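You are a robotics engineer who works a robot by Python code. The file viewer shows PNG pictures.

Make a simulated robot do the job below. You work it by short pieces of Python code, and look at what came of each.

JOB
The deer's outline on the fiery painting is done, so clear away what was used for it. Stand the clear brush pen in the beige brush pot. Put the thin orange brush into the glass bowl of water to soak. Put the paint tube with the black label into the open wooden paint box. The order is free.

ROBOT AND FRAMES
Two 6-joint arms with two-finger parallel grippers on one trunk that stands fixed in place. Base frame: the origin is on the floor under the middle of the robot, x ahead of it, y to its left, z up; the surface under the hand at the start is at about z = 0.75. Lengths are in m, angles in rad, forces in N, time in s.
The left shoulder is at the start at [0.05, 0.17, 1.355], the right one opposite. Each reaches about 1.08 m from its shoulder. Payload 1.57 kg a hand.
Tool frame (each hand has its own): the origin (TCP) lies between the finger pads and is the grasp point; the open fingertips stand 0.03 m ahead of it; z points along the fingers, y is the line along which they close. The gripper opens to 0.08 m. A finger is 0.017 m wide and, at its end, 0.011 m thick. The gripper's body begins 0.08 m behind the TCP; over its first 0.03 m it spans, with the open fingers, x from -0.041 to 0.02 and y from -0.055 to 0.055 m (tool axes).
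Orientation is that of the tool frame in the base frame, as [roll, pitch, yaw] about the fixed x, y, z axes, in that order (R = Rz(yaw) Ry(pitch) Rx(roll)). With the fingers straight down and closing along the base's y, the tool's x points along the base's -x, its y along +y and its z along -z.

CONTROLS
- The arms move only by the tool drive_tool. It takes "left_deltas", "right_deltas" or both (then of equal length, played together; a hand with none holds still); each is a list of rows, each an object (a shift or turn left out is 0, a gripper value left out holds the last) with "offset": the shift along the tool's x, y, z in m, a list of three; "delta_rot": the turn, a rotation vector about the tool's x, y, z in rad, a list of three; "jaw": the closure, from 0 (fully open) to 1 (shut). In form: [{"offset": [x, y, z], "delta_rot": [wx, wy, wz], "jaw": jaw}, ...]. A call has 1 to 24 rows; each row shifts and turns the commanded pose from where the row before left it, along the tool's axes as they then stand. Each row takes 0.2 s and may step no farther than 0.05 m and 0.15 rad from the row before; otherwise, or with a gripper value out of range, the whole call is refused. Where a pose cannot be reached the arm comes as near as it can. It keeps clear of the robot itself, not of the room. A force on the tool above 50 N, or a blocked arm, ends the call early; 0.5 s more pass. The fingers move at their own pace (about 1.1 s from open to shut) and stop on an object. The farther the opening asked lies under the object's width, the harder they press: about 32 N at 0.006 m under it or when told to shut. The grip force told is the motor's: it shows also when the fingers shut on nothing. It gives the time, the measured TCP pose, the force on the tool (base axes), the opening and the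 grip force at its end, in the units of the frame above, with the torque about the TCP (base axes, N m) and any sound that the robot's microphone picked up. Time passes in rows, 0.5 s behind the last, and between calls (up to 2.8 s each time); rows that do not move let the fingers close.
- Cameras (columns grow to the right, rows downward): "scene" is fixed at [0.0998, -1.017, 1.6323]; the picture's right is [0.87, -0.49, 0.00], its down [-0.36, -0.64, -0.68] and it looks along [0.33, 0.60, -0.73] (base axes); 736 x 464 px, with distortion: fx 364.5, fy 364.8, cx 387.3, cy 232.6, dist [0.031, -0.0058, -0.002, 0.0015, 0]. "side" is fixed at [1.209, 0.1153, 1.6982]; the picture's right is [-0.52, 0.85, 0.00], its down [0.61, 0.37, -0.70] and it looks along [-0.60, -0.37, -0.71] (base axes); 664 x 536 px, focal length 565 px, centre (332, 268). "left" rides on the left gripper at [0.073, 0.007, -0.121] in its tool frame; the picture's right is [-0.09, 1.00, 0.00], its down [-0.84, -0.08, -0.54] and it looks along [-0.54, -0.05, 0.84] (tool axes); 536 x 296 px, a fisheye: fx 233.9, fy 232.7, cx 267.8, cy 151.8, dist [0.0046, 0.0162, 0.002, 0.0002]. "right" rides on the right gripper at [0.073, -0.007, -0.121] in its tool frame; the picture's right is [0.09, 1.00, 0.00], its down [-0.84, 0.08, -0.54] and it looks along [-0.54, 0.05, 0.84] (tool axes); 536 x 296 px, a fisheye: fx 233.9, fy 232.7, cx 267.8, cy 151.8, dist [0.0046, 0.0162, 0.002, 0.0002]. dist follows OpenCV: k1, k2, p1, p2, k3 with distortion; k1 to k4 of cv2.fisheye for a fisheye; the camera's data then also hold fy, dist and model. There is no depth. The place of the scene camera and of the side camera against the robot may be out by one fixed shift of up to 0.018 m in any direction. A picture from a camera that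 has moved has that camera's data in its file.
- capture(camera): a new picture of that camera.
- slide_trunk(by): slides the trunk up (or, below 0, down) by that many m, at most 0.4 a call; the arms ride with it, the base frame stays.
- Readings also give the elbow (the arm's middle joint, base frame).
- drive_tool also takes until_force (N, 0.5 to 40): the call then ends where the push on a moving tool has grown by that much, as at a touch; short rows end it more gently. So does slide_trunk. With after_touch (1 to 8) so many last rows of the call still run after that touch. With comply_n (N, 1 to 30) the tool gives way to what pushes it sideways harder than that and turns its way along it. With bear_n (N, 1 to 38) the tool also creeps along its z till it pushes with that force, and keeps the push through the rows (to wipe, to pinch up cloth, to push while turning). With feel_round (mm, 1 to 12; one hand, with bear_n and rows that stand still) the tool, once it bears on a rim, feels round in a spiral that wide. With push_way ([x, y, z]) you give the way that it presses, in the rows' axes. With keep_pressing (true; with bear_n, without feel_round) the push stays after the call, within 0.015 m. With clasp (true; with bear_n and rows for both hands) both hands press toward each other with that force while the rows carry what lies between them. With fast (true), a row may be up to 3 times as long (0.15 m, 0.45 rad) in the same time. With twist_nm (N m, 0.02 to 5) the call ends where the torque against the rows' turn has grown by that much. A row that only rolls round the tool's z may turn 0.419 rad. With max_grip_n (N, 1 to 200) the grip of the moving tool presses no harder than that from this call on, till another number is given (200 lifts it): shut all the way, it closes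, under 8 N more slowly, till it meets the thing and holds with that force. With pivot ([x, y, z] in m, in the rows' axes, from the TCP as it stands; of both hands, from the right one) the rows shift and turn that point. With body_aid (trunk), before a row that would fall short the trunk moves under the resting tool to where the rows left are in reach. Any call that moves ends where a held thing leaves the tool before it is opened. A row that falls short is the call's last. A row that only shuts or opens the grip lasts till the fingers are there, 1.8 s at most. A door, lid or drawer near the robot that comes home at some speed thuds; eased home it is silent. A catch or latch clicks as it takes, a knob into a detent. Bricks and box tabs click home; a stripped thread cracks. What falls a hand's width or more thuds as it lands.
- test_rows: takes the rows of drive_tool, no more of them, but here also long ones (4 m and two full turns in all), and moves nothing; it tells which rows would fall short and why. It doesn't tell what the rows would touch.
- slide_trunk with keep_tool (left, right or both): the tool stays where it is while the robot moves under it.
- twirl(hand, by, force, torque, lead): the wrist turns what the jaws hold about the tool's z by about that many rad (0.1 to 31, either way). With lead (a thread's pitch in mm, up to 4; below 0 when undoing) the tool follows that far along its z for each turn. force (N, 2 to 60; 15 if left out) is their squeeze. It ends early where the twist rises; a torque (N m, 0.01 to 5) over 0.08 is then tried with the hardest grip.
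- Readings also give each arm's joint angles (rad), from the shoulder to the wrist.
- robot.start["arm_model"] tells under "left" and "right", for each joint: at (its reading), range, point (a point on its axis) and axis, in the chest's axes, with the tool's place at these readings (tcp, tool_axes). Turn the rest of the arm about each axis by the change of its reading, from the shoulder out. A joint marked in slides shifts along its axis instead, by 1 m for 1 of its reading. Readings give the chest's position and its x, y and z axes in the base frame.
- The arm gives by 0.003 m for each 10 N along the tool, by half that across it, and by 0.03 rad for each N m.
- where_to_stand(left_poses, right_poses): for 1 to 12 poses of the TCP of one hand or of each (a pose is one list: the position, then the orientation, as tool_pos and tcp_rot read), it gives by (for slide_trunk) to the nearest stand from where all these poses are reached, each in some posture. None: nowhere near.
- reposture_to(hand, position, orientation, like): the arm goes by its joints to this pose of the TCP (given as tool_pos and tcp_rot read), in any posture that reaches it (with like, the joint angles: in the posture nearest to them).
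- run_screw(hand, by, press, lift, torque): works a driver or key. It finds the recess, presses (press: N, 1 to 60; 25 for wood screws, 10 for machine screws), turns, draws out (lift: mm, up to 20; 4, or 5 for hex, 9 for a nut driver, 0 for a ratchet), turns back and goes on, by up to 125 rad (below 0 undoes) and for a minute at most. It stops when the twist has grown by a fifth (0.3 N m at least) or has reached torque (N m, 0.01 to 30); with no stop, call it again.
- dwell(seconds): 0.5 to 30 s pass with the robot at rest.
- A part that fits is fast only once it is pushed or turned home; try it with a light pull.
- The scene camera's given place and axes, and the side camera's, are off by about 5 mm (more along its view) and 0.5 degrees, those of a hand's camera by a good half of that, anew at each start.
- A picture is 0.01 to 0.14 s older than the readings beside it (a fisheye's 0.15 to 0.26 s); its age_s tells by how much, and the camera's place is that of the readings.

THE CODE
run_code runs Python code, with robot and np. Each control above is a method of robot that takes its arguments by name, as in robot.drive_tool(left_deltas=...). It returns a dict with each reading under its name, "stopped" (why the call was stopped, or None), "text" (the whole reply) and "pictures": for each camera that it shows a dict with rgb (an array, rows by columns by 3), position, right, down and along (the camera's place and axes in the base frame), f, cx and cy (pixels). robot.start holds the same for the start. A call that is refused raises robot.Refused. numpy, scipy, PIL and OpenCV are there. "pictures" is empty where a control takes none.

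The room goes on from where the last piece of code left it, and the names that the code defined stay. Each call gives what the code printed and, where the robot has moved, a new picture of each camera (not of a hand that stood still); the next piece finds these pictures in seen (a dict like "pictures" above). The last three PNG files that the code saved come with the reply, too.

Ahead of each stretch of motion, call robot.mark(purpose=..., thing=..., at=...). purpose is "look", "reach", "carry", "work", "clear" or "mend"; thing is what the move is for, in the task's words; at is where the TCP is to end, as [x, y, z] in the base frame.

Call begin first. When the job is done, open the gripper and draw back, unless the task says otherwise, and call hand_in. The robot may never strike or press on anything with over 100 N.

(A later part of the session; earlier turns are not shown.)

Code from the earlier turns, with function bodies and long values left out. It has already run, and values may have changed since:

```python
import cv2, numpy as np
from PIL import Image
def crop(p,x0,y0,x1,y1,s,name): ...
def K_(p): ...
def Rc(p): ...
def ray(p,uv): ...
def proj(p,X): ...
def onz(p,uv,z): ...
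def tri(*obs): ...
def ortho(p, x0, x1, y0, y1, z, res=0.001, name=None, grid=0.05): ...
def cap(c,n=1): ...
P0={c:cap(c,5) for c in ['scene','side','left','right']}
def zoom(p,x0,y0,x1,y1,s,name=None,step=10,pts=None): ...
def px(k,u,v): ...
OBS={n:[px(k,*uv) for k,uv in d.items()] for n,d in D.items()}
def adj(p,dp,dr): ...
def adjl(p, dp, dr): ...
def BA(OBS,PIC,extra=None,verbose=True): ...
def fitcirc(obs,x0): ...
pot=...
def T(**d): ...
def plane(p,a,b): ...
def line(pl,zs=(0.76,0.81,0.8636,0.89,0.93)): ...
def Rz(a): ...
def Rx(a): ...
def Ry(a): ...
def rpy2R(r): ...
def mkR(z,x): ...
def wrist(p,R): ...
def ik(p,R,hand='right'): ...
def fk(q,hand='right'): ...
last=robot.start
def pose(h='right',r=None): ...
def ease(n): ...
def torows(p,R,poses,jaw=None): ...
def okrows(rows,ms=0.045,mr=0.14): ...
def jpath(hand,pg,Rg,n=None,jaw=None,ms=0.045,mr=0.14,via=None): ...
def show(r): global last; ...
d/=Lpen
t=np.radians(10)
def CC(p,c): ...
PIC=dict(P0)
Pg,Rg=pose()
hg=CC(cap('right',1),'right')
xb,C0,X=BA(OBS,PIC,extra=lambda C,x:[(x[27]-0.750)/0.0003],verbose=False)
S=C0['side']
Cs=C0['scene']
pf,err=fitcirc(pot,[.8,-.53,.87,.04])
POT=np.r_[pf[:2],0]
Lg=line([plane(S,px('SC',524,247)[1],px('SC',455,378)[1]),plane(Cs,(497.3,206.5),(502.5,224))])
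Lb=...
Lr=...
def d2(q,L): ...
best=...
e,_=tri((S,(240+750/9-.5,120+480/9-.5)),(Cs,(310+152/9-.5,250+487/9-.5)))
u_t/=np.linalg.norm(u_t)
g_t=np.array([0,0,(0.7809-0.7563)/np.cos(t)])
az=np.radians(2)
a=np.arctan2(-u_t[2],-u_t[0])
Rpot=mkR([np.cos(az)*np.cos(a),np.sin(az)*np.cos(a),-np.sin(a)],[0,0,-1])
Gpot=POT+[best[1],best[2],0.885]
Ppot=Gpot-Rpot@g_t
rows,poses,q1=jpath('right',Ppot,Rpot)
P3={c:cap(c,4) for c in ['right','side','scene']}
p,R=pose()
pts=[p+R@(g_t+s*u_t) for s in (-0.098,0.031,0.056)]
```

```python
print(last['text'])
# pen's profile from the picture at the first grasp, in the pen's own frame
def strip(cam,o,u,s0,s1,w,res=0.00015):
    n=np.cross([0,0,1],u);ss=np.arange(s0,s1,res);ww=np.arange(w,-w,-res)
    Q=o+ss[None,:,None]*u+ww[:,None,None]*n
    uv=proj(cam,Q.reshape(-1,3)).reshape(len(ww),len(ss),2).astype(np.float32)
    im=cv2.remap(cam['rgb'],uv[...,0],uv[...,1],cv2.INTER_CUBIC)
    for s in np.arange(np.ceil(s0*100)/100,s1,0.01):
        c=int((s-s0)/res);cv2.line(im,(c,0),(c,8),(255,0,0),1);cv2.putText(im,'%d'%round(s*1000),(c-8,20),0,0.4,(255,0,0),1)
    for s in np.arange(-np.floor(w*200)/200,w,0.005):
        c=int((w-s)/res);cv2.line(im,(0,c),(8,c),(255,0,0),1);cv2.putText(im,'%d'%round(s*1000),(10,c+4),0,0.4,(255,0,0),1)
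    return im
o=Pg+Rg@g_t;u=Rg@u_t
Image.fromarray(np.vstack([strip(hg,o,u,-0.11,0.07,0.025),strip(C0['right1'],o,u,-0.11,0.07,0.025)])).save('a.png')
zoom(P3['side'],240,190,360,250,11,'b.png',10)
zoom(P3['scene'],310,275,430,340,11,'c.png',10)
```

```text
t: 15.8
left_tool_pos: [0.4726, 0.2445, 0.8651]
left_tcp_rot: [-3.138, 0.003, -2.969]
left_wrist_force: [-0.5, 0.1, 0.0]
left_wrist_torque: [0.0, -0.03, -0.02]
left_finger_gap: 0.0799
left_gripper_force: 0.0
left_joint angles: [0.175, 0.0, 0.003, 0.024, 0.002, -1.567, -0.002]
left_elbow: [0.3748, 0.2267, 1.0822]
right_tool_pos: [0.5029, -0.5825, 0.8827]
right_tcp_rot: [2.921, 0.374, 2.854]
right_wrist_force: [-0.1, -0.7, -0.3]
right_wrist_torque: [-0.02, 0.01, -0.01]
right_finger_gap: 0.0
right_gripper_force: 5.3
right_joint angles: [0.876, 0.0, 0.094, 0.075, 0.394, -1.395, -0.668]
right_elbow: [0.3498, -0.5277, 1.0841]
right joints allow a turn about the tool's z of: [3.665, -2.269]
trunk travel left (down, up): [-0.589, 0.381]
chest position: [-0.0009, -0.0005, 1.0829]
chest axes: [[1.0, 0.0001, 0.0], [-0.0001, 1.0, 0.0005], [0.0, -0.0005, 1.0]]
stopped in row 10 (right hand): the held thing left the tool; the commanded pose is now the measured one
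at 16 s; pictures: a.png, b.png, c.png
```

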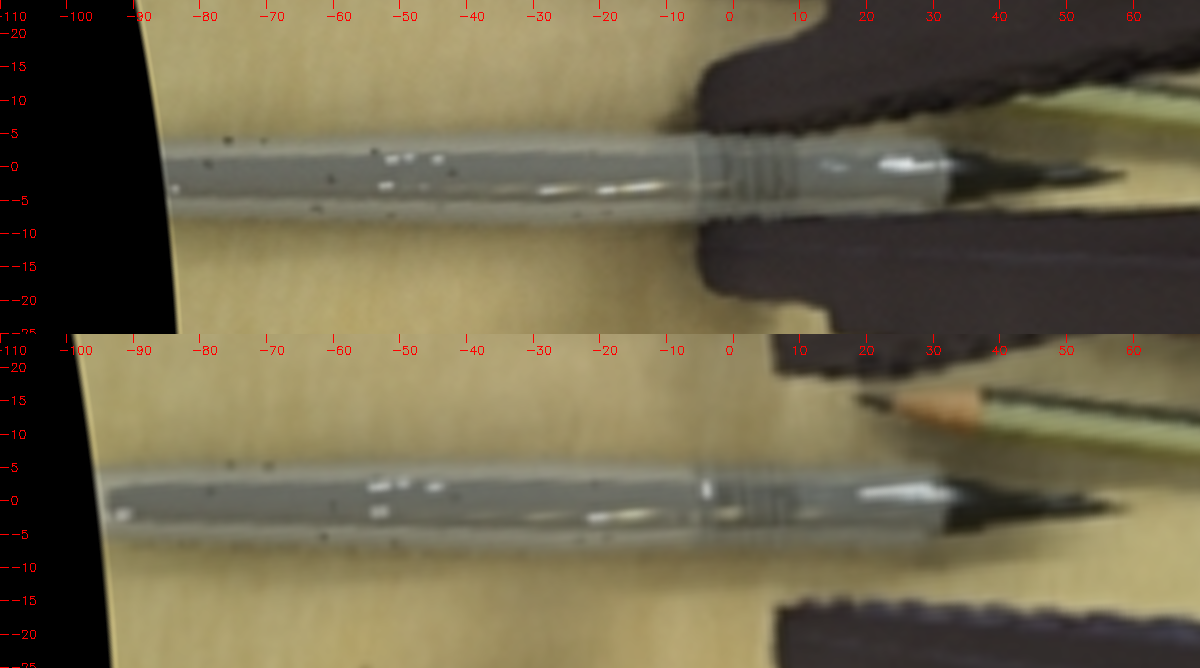

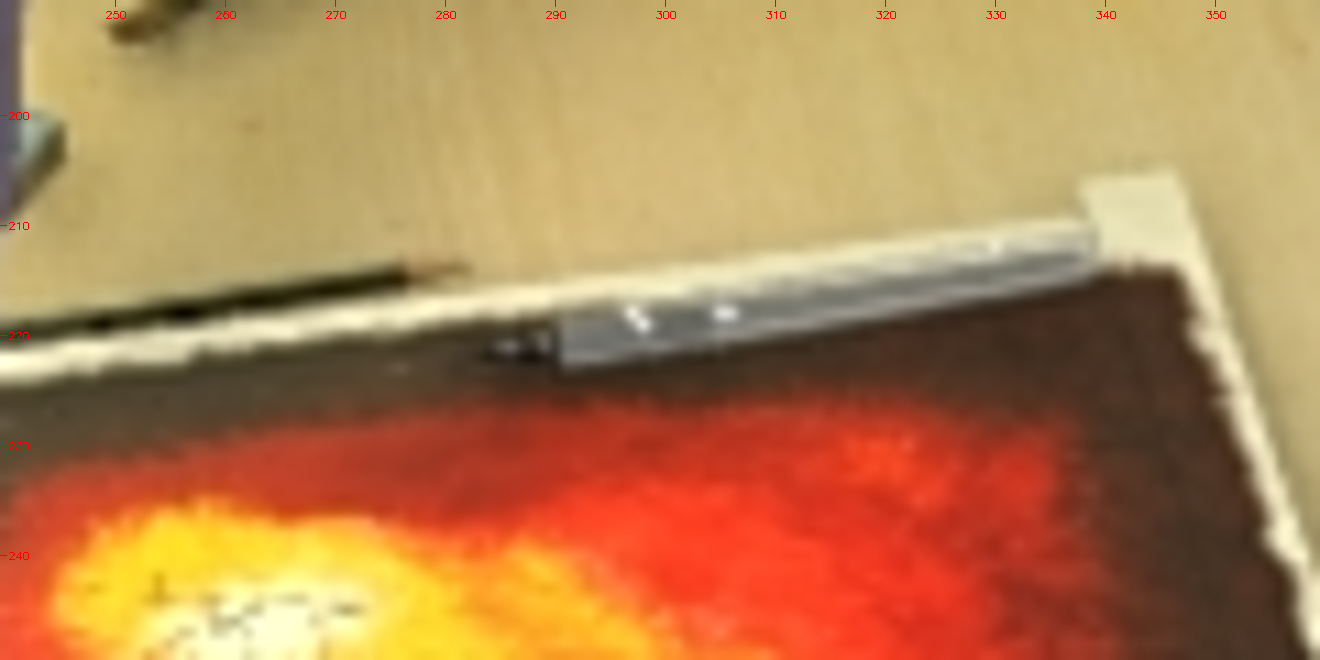

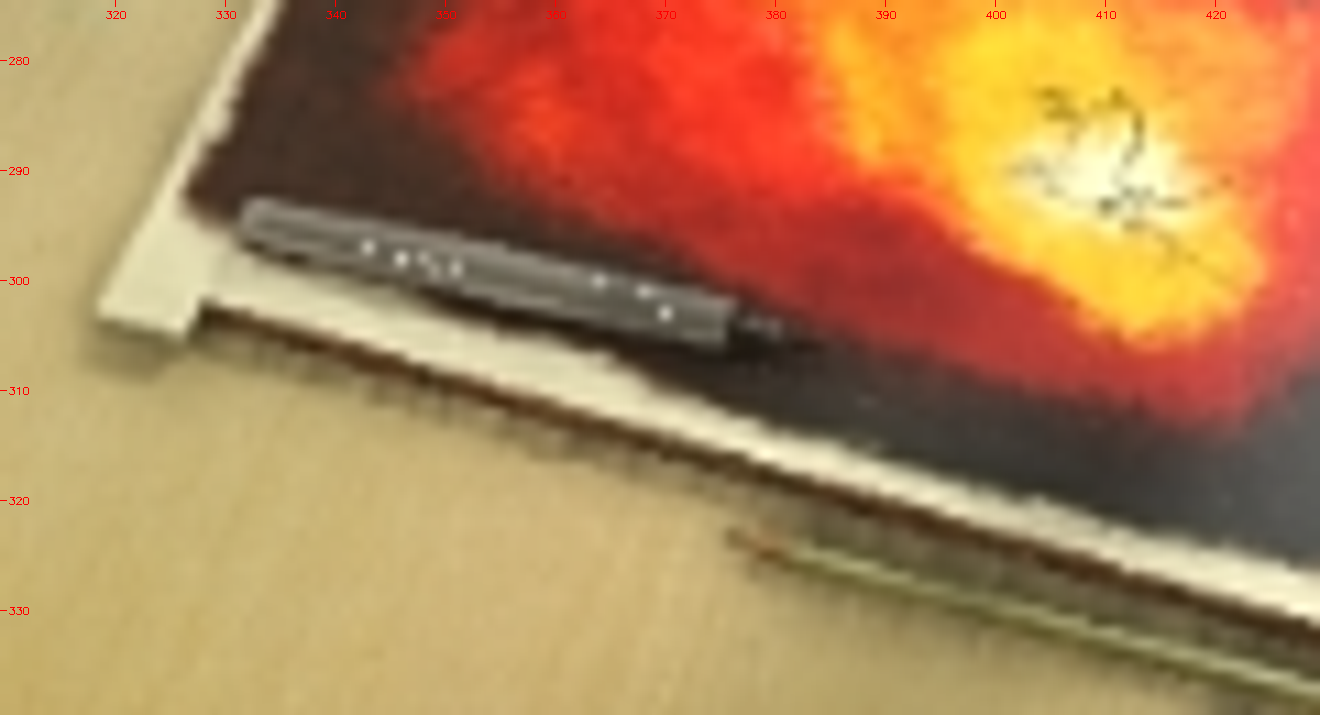

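```python
P4={c:cap(c,4) for c in ['side','scene','right']}
print(np.abs(P4['side']['rgb'][200:230,280:345].astype(int)-P3['side']['rgb'][200:230,280:345]).mean())
a=zoom(P0['side'],505,330,565,415,11,None,10);b=zoom(P0['side'],590,365,650,450,11,None,10)
Image.fromarray(np.hstack([a,b])).save('a.png')
a=zoom(P0['left'],150,110,230,230,8,None,10);b=zoom(P0['left'],305,100,385,220,8,None,10)
Image.fromarray(np.hstack([a,b])).save('b.png')
a=ortho(dict(S,rgb=P4['side']['rgb']),0.2,0.42,-0.63,-0.41,0.766,0.00035,None,0.05);b=ortho(dict(Cs,rgb=P4['scene']['rgb']),0.2,0.42,-0.63,-0.41,0.766,0.00035,None,0.05)
Image.fromarray(np.hstack([a,b])).save('c.png')
e2=tri((S,(240+1098/11-.5,190+254/11-.5)),(Cs,(310+240/11-.5,275+216/11-.5)));j2=tri((S,(240+560/11-.5,190+342/11-.5)),(Cs,(310+733/11-.5,275+321/11-.5)));print(e2,j2)
print([X[k].round(4) for k in ['pc1','pc2','pc3','pc4']])
```

```text
0.43948717948717947
(array([ 0.2622, -0.453 ,  0.766 ]), [0.0006, 0.0006]) (array([ 0.3557, -0.5414,  0.7675]), [0.0002, 0.0002])
[array([ 0.2201, -0.457 ,  0.7593]), array([ 0.4842, -0.7301,  0.7602]), array([ 0.6929, -0.5361,  0.7582]), array([ 0.4411, -0.2522,  0.7589])]
at 16 s; pictures: a.png, b.png, c.png
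```

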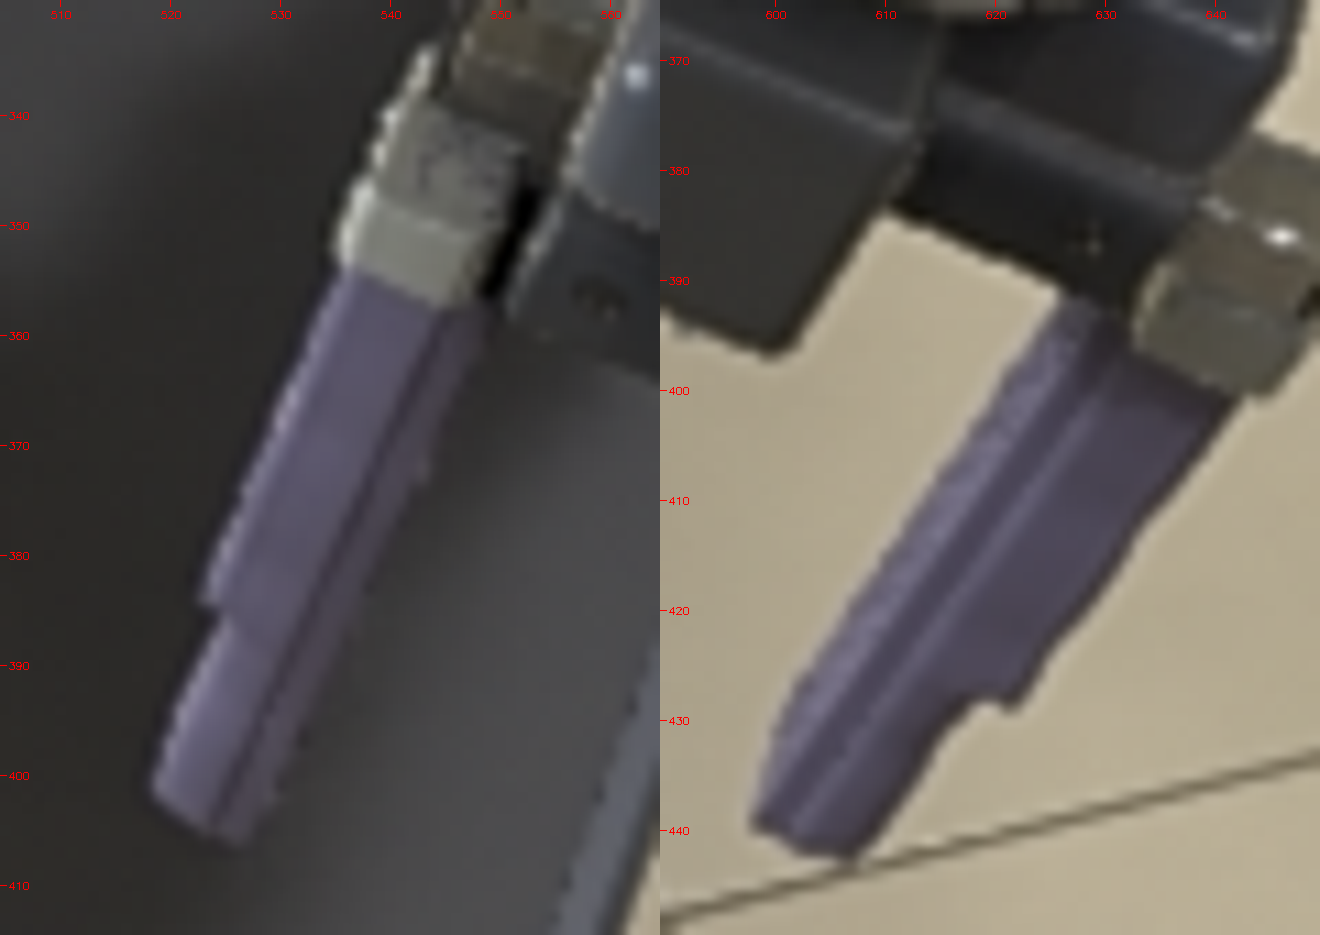

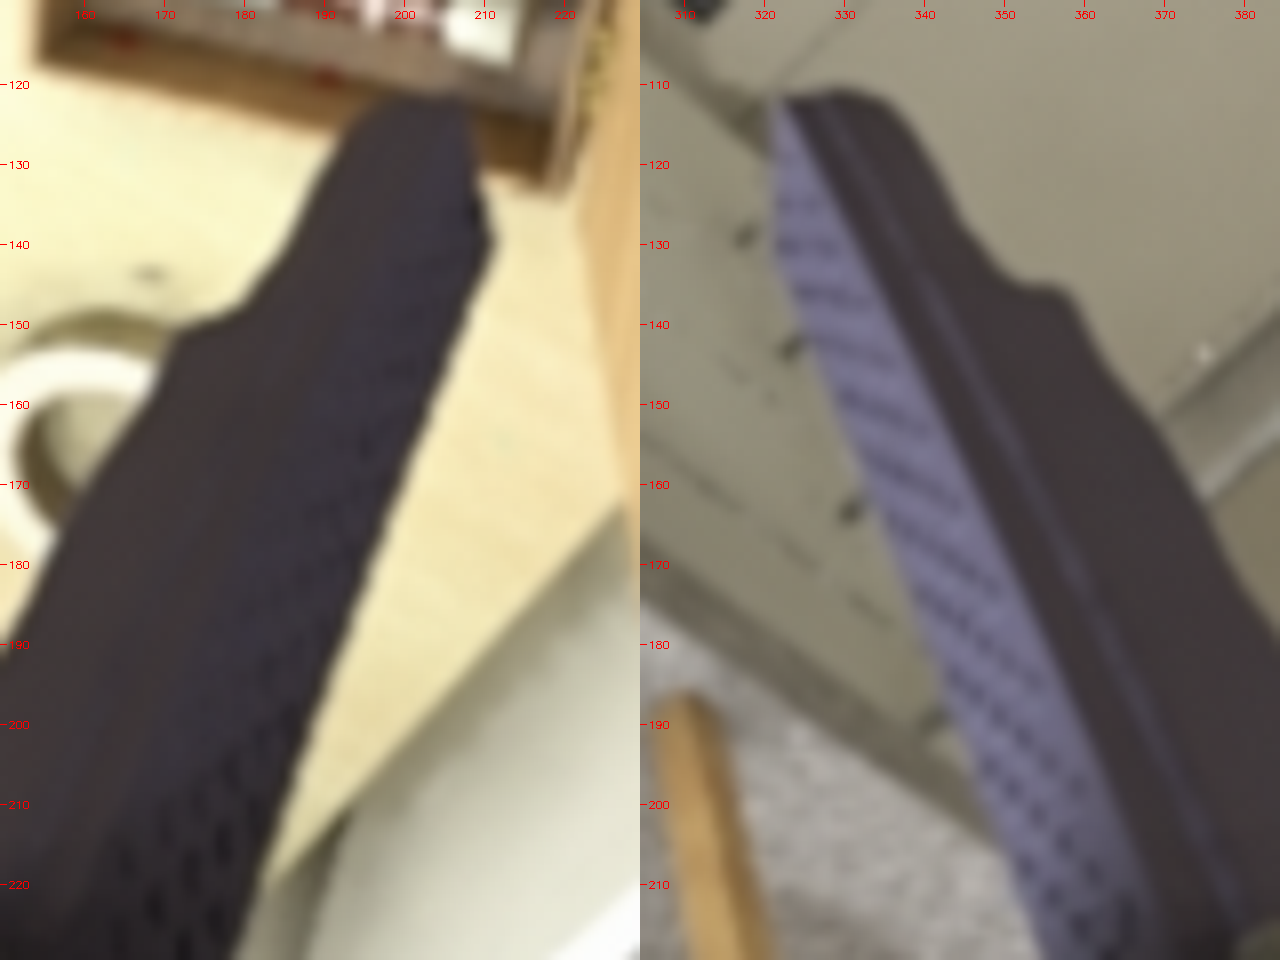

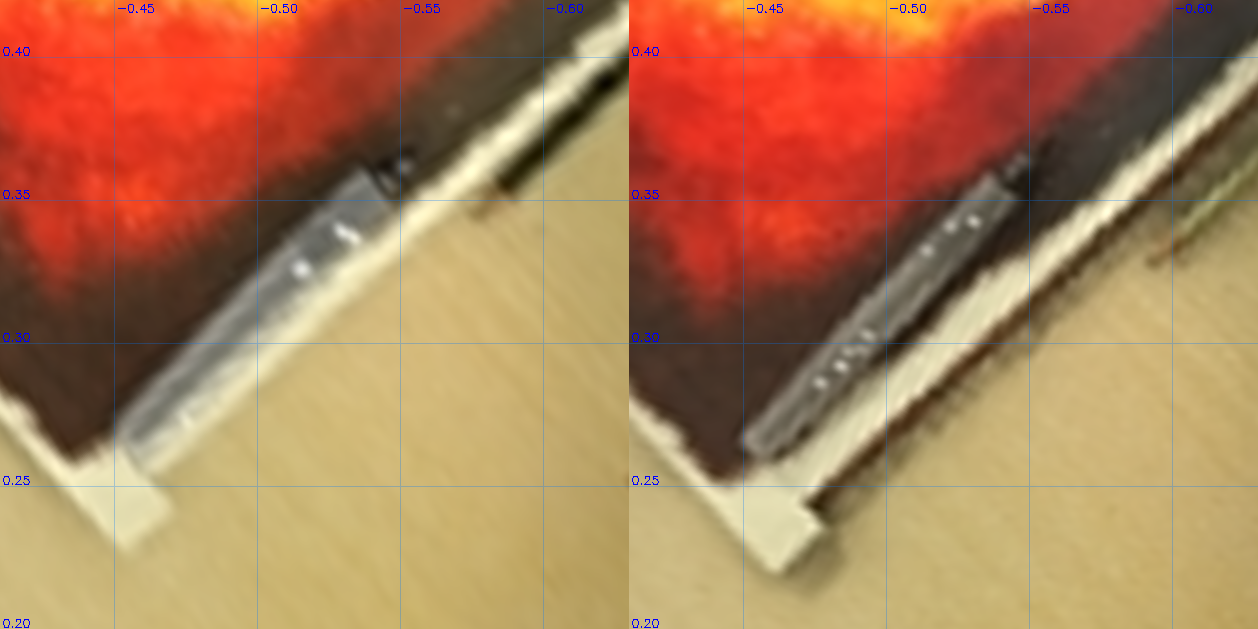

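```python
pe=np.array([0.2622,-0.4530,0.7665]);pj=np.array([0.3557,-0.5414,0.7665]);d=(pj-pe)/np.linalg.norm(pj-pe)
Rpen=mkR([0,0,-1],-d);G=pe+0.079*d
Ppen=np.r_[G[:2],0.7905];print(Ppen,ik(Ppen,Rpen))
rows,poses,q1=jpath('right',Ppen,Rpen,jaw=0.65)
print(len(rows),robot.test_rows(right_deltas=rows)['text'].split('\n')[0])
robot.mark(purpose='mend',thing='clear brush pen',at=Ppen.tolist())
show(robot.drive_tool(right_deltas=rows,max_grip_n=200))
h=CC(cap('right',3),'right');p,R=pose()
o=np.r_[p[:2],0.7665];u=-R[:,0].copy();u[2]=0;u/=np.linalg.norm(u)
Image.fromarray(strip(h,o,u,-0.10,0.09,0.03)).save('a.png')
```

```text
[ 0.31960509 -0.5072739   0.7905    ] [-0.89633368  0.43220932  0.         -1.57079633 -0.13896555  1.0105    ]
7 every row is in reach
t 17.6 stopped None | R [0.3194, -0.5068, 0.8619] [-3.135, 0.0, 2.38] F [0.2, -0.1, 0.8] gap 0.0281 grip 0.1 H 1.0823 q [0.894, 0.0, 0.024, 0.007, -0.007, -1.569, -0.133]
at 18 s; pictures: scene, right, side, a.png
```

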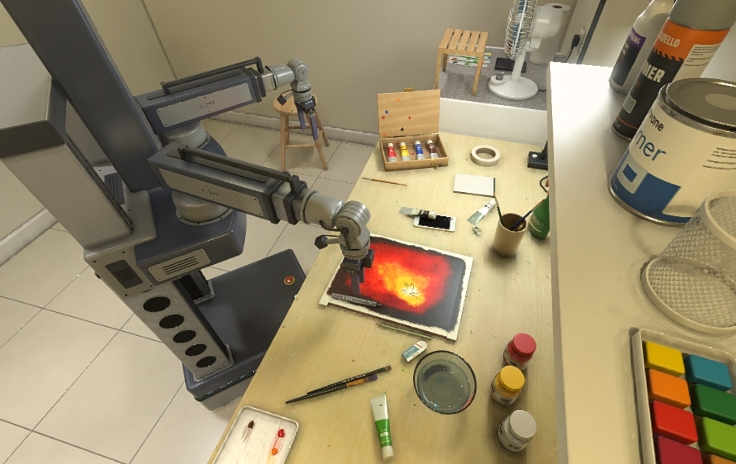

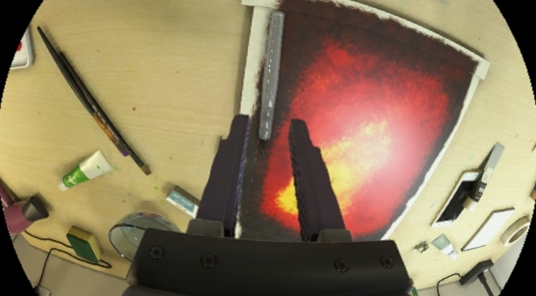

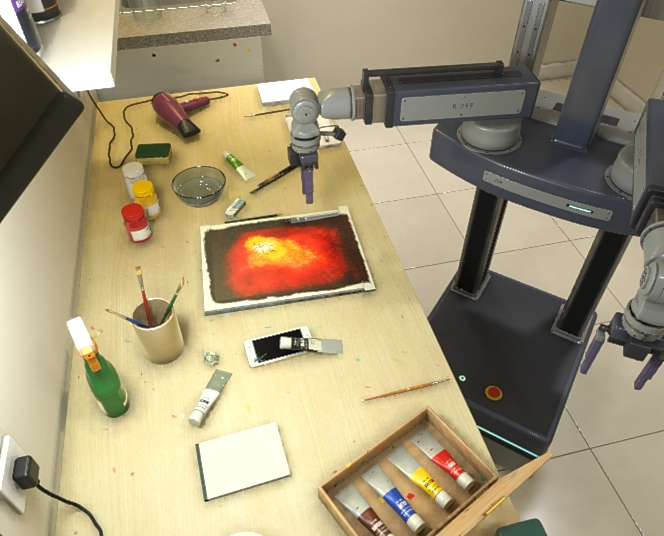

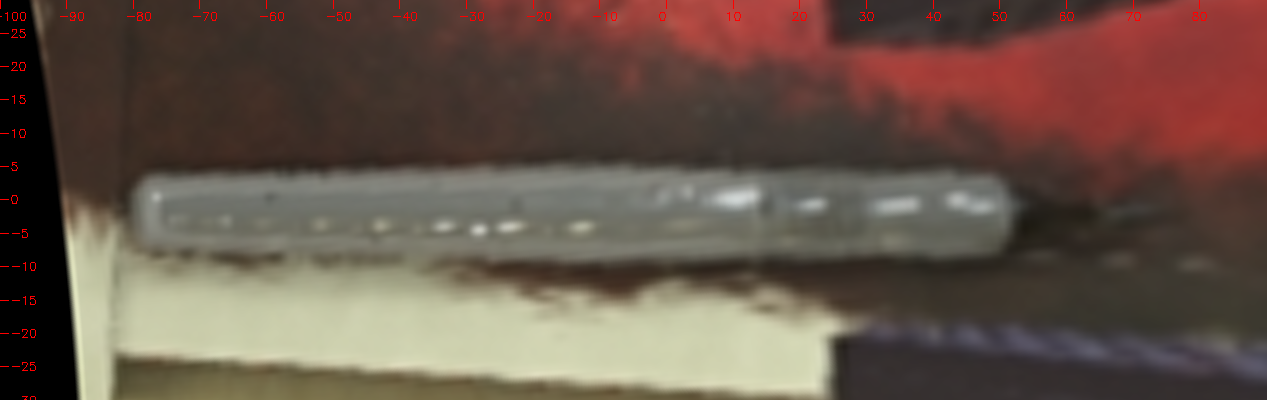

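```python
show(robot.slide_trunk(by=float(0.7885-last['right_tool_pos'][2]),until_force=1.5))
h=CC(cap('right',2),'right');zoom(h,170,0,370,200,5,'a.png',20)
```

```text
t 22.9 stopped the force on the tool changed by as much as was asked; the commanded pose is now the measured one | R [0.3191, -0.5081, 0.7908] [-3.133, 0.001, 2.383] F [1.1, 0.3, 7.6] gap 0.0278 grip 0.0 H 1.0104 q [0.894, 0.0, 0.024, 0.007, -0.009, -1.569, -0.134]
at 23 s; pictures: scene, right, left, side, a.png
```

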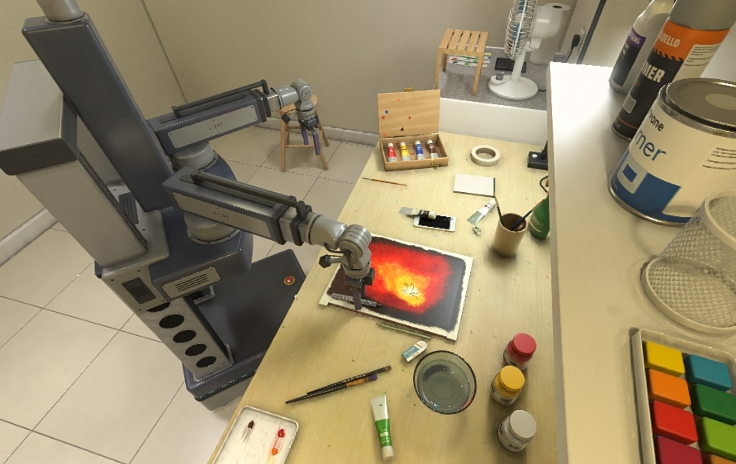

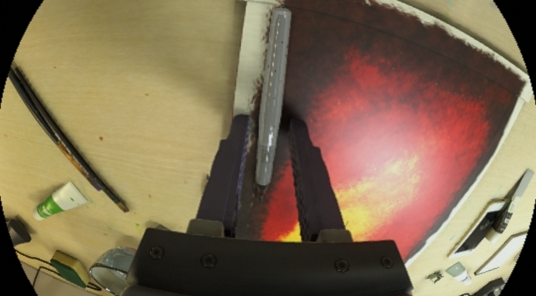

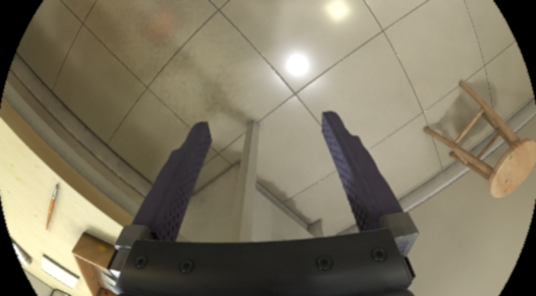

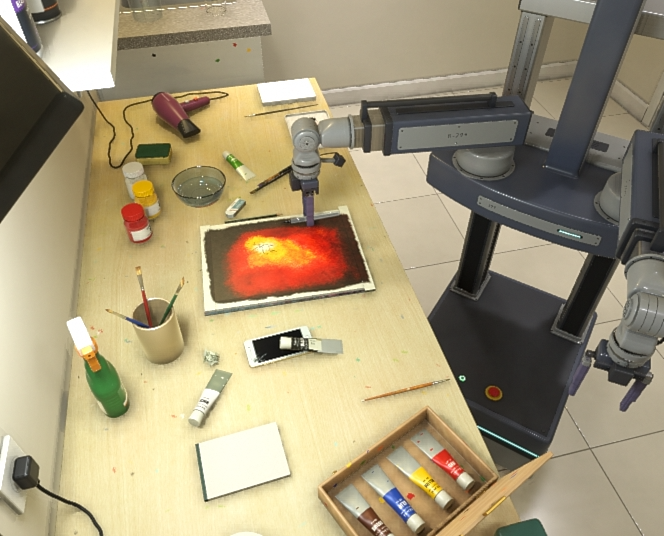

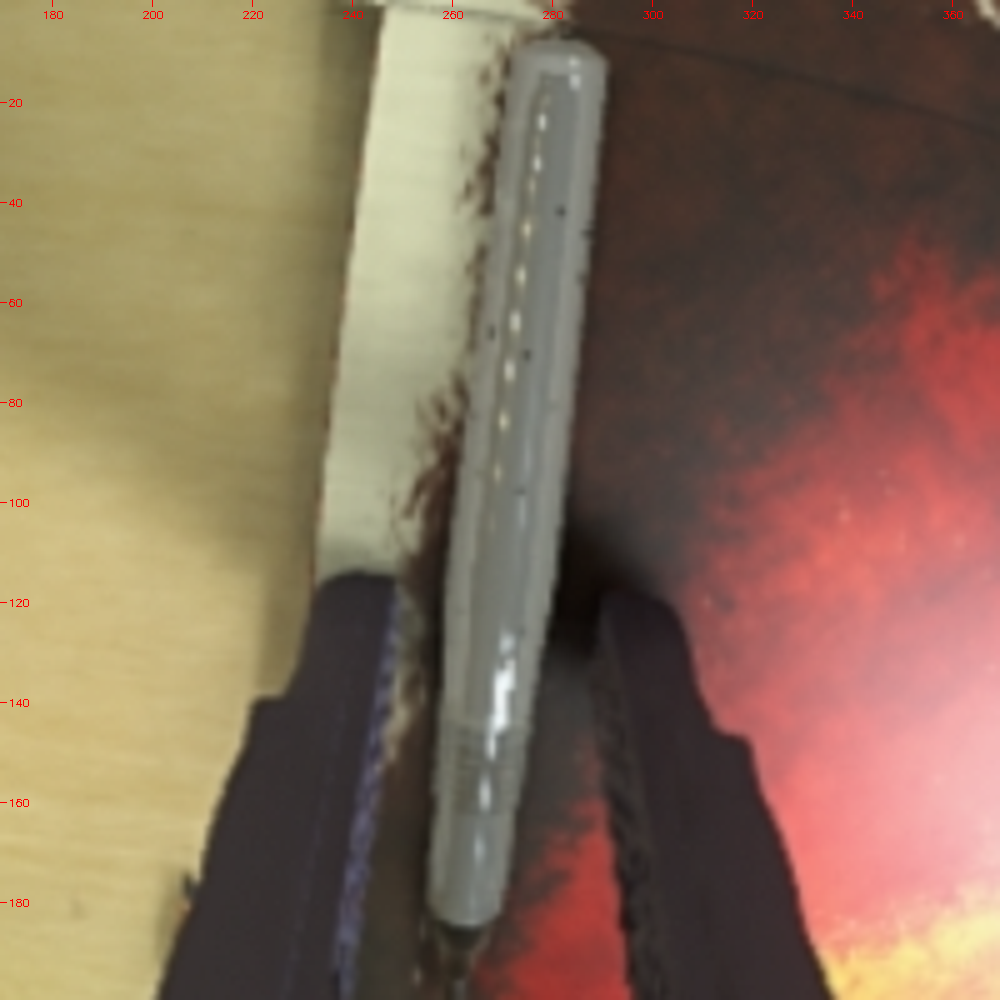

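```python
show(robot.slide_trunk(by=0.001))
show(robot.drive_tool(right_deltas=[{'jaw':1.0}]))
Pg,Rg=pose()
hg=CC(cap('right',1),'right')
if 0.006<last['right_finger_gap']<0.016:
    robot.mark(purpose='carry',thing='clear brush pen',at=[0.783,-0.55,0.885])
    show(robot.slide_trunk(by=0.045))
    P2={c:cap(c,2) for c in ['right','side','scene']}
    Image.fromarray(np.hstack([zoom(hg,210,0,330,210,5,None,20),zoom(P2['right'],210,0,330,210,5,None,20)])).save('a.png')
    zoom(P2['side'],270,160,360,240,10,'b.png',10)
```

```text
t 23.6 stopped None | R [0.3192, -0.5078, 0.791] [-3.135, 0.001, 2.383] F [-0.8, 0.7, 0.6] gap 0.0277 grip 0.1 H 1.0108 q [0.894, 0.0, 0.024, 0.007, -0.007, -1.571, -0.134]
t 24.6 stopped None | R [0.3194, -0.5078, 0.791] [-3.135, 0.001, 2.383] F [-0.1, 0.0, -0.4] gap 0.013 grip 31.8 H 1.0108 q [0.894, 0.0, 0.024, 0.007, -0.007, -1.571, -0.134]
t 25.6 stopped None | R [0.3176, -0.508, 0.8381] [-3.137, 0.0, 2.382] F [-0.5, -0.1, -0.4] gap 0.013 grip 32.0 H 1.0575 q [0.895, 0.0, 0.024, 0.007, -0.007, -1.571, -0.134]
at 26 s; pictures: scene, right, left, side, a.png, b.png
```

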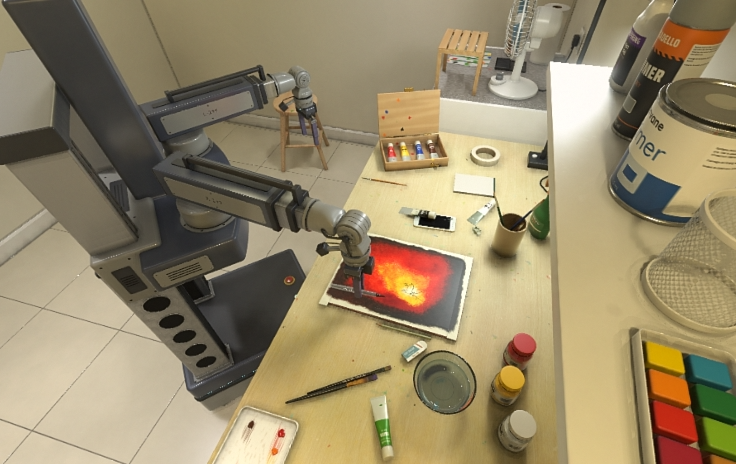

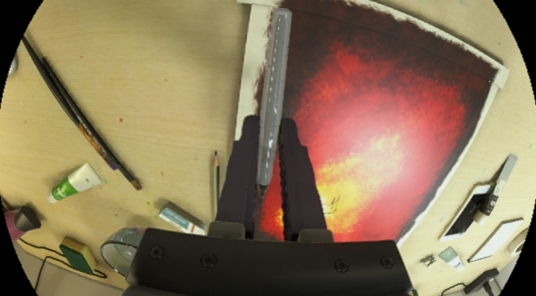

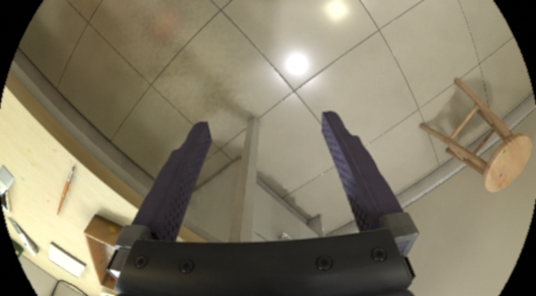

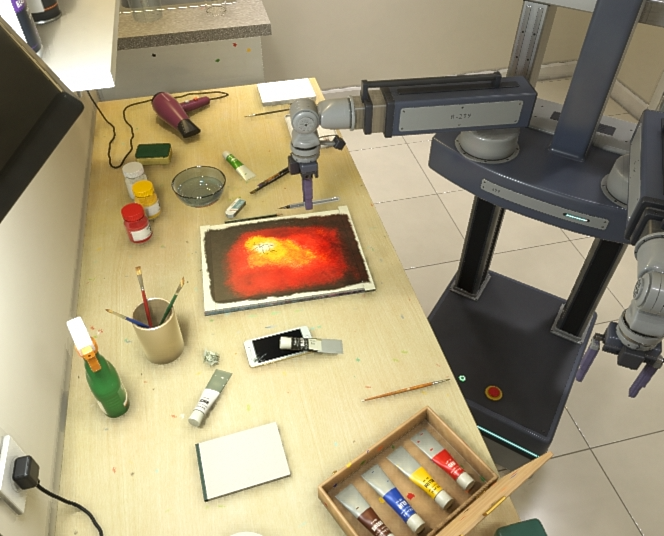

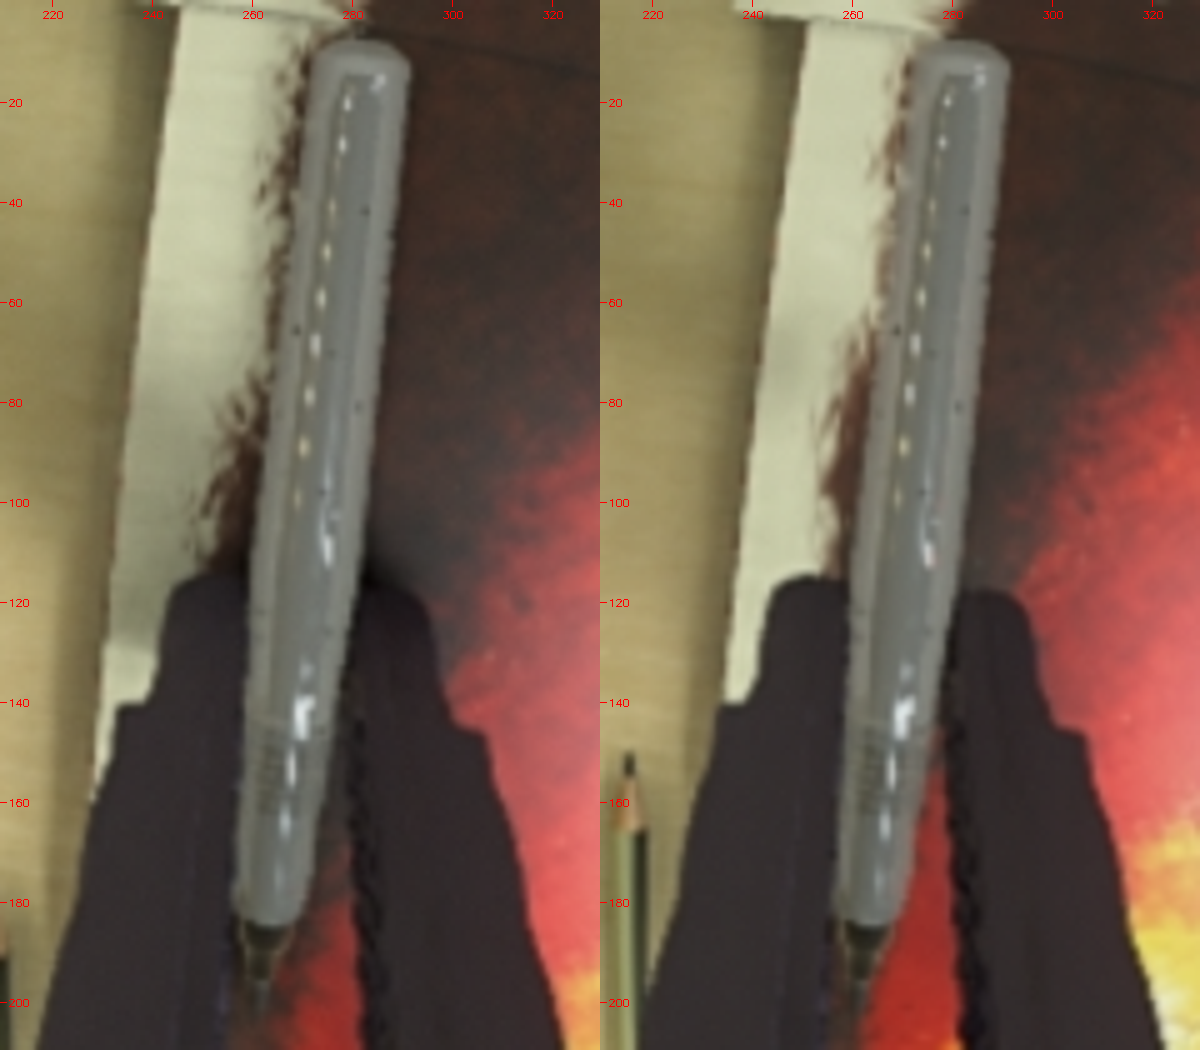

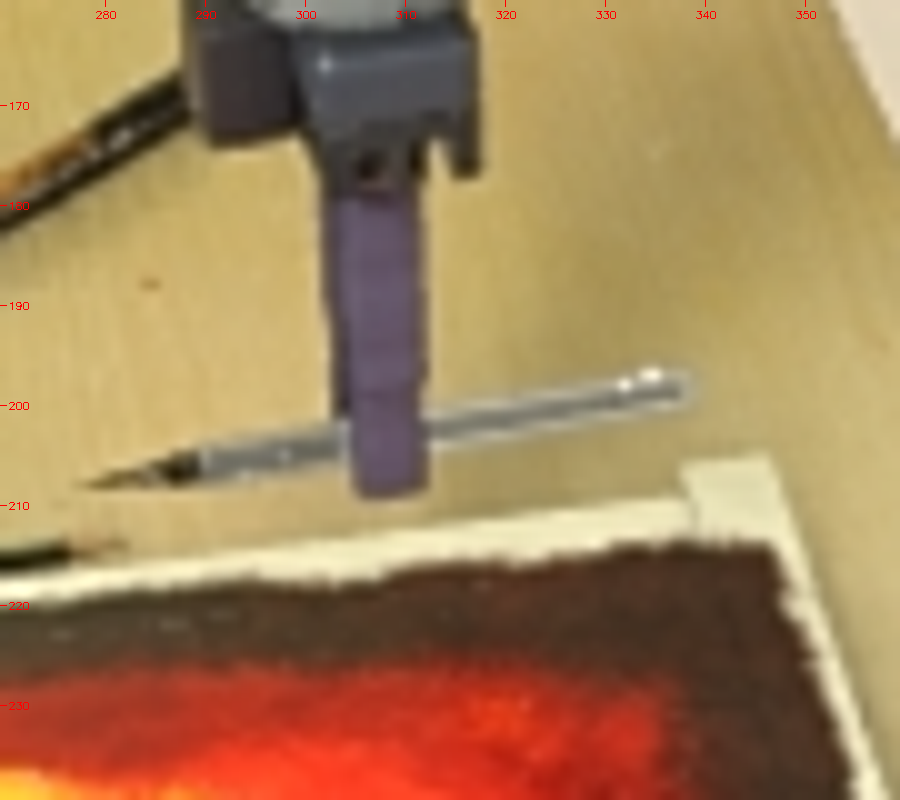

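```python
u_t=np.array([-1.,0,0]);g_t=np.array([0,0,0.0235])
a=np.radians(3);az=np.radians(2)
Rpot=mkR([np.cos(az)*np.cos(a),np.sin(az)*np.cos(a),-np.sin(a)],[0,0,-1])
Bpot=POT+[-0.003,-0.004,0.80]
Ppot=Bpot-Rpot@(g_t-0.079*u_t);print(Ppot,ik(Ppot,Rpot))
rows,poses,q1=jpath('right',Ppot,Rpot,ms=0.04)
print(len(rows),[(pp+RR@(g_t-0.08*u_t)).round(3).tolist() for pp,RR in poses[::3]])
tx=robot.test_rows(right_deltas=rows)['text'];print(tx)
assert len(rows)<=24 and 'every row' in tx
robot.mark(purpose='carry',thing='clear brush pen',at=Ppot.tolist())
show(robot.drive_tool(right_deltas=rows))
P3={c:cap(c,4) for c in ['right','side','scene']}
p,R=pose();pts=[p+R@(g_t+s*u_t) for s in (-0.079,0.051,0.077)];print(np.round(pts,4),R@u_t)
zoom(P3['side'],60,200,210,350,7,'a.png',10,pts=proj(S,pts))
zoom(P3['scene'],480,100,600,250,7,'b.png',10,pts=proj(Cs,pts))
```

```text
[ 0.78597852 -0.54967472  0.88012163] [-0.64363324  0.64595635  1.48749208 -0.68023785 -1.50597439  0.89163554]
21 [[0.263, -0.454, 0.814], [0.314, -0.465, 0.808], [0.424, -0.482, 0.81], [0.541, -0.495, 0.833], [0.65, -0.509, 0.875], [0.744, -0.528, 0.926], [0.796, -0.545, 0.96]]
every row is in reach
t 30.6 stopped None | R [0.7879, -0.5483, 1.0449] [3.129, 1.521, -3.12] F [1.2, 0.3, 0.1] gap 0.0129 grip 32.1 H 1.0571 q [0.641, 0.0, 0.131, 0.115, 1.491, -0.675, -1.508]
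[[ 0.8074 -0.5476  0.9648]
 [ 0.8139 -0.5474  1.0947]
 [ 0.8152 -0.5474  1.1206]] [0.04976415 0.00107471 0.99876042]
at 31 s; pictures: scene, right, side, a.png, b.png
```

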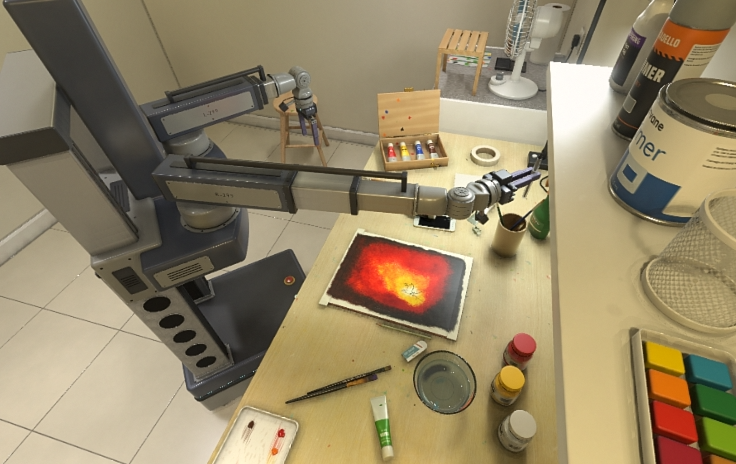

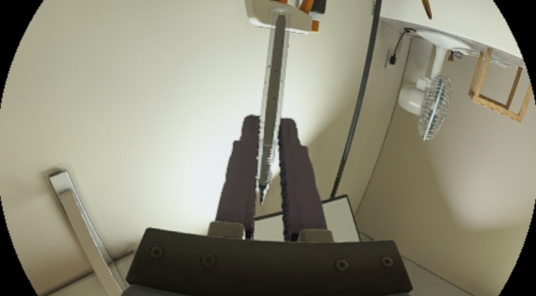

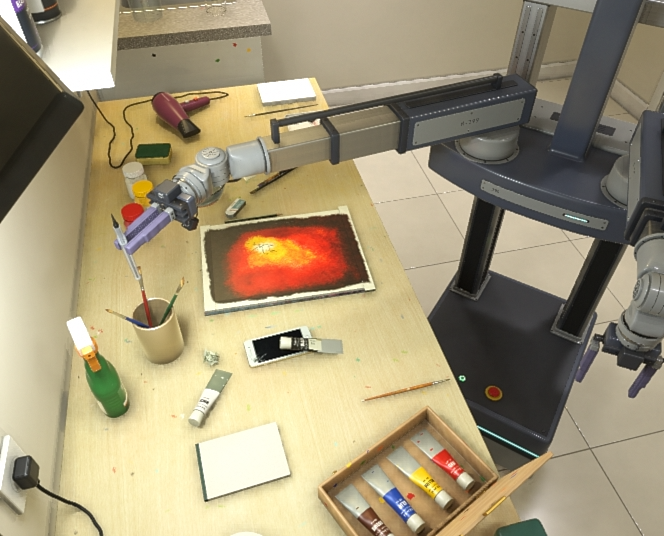

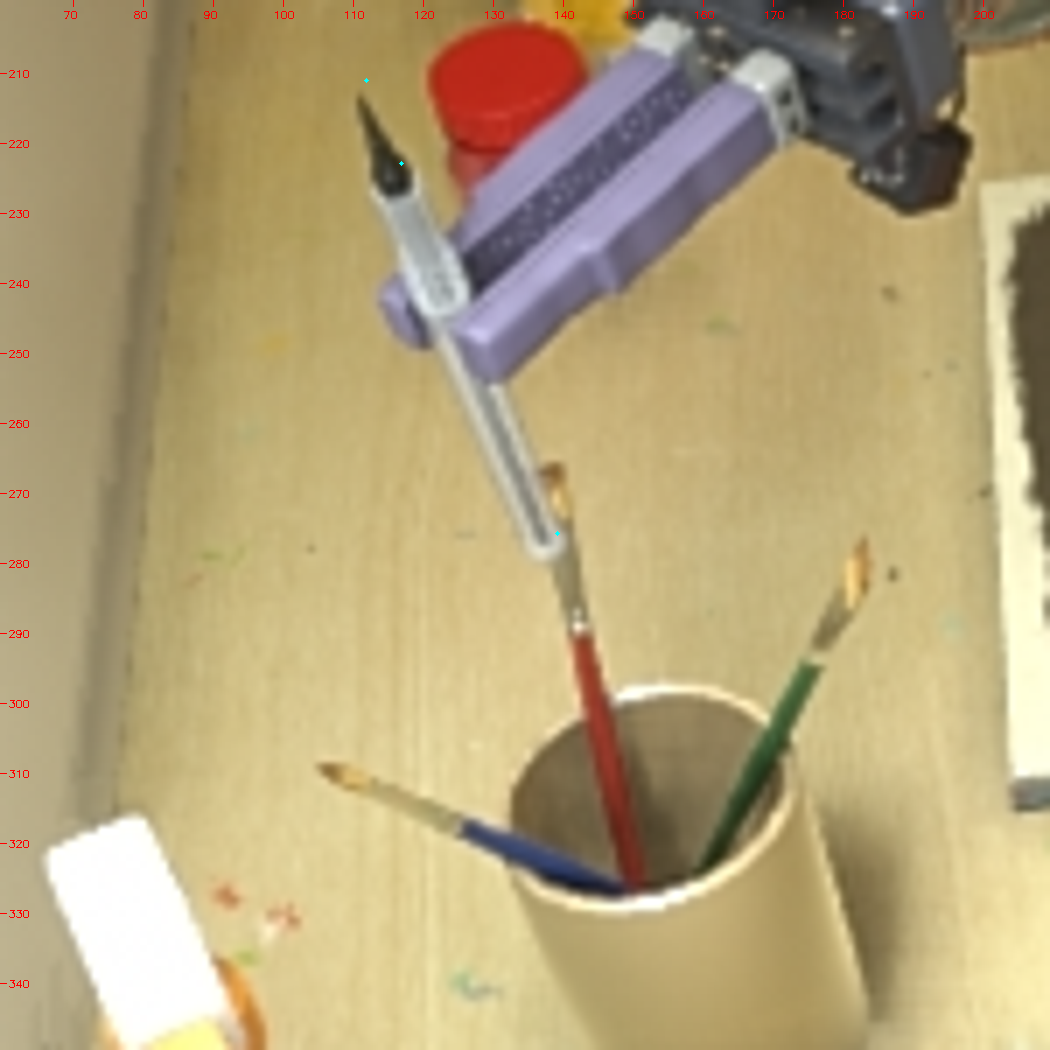

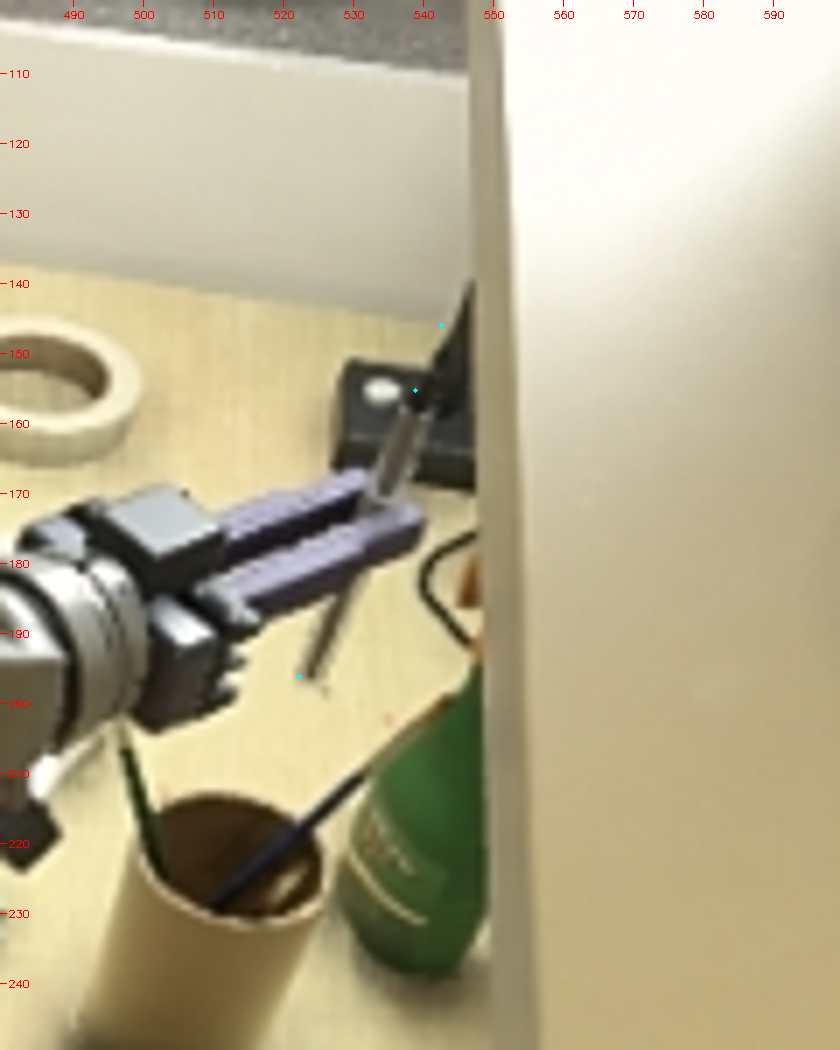

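```python
b,err=tri((S,(137.3,277.8)),(Cs,(523.4,197.2)));print('bottom',b,err,(b-POT).round(4))
j,err=tri((S,(115.8,225.5)),(Cs,(538.7,157.3)));print('junction',j,err)
print([round(d2(b[:2],L),4) for L in (Lg,Lb,Lr)])
print(Lg.round(4),Lr.round(4))
```

```text
bottom [ 0.8108 -0.5498  0.9614] [0.0001, 0.0001] [ 0.0025 -0.0048  0.9614]
junction [ 0.8153 -0.5491  1.0894] [0.0009, 0.0009]
[np.float64(0.0155), np.float64(0.0108), np.float64(0.0088)]
[[ 0.8068 -0.578   0.76  ]
 [ 0.7954 -0.5535  0.81  ]
 [ 0.7832 -0.5272  0.8636]
 [ 0.7772 -0.5143  0.89  ]
 [ 0.7681 -0.4947  0.93  ]] [[ 0.8422 -0.5315  0.76  ]
 [ 0.8209 -0.5524  0.81  ]
 [ 0.7979 -0.5747  0.8636]
 [ 0.7866 -0.5857  0.89  ]
 [ 0.7695 -0.6023  0.93  ]]
at 31 s; pictures: none, as the robot has not moved
```

```python
p,R=pose()
robot.mark(purpose='carry',thing='clear brush pen',at=[0.784,-0.549,0.892])
show(robot.drive_tool(right_deltas=torows(p,R,[(p+[-0.004,-0.0003,0],R)])))
show(robot.slide_trunk(by=-0.09))
show(robot.slide_trunk(by=-0.063,until_force=2.0))
P3={c:cap(c,3) for c in ['right','side','scene']}
zoom(P3['side'],90,240,240,370,8,'a.png',10)
zoom(P3['scene'],440,170,560,280,9,'b.png',10)
```

```text
t 31.2 stopped None | R [0.7826, -0.5482, 1.0442] [3.13, 1.521, -3.119] F [0.0, 0.1, -0.9] gap 0.0129 grip 31.9 H 1.0571 q [0.644, 0.0, 0.129, 0.113, 1.491, -0.681, -1.508]
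t 32.8 stopped None | R [0.784, -0.5495, 0.9555] [3.126, 1.518, -3.123] F [0.3, 0.5, 0.7] gap 0.0129 grip 32.1 H 0.9683 q [0.644, 0.0, 0.129, 0.113, 1.487, -0.681, -1.506]
t 37.4 stopped None | R [0.7839, -0.5477, 0.8917] [3.116, 1.518, -3.131] F [0.0, 0.1, 0.2] gap 0.0129 grip 31.7 H 0.9033 q [0.644, 0.0, 0.129, 0.113, 1.485, -0.681, -1.503]
at 37 s; pictures: scene, right, left, side, a.png, b.png
```

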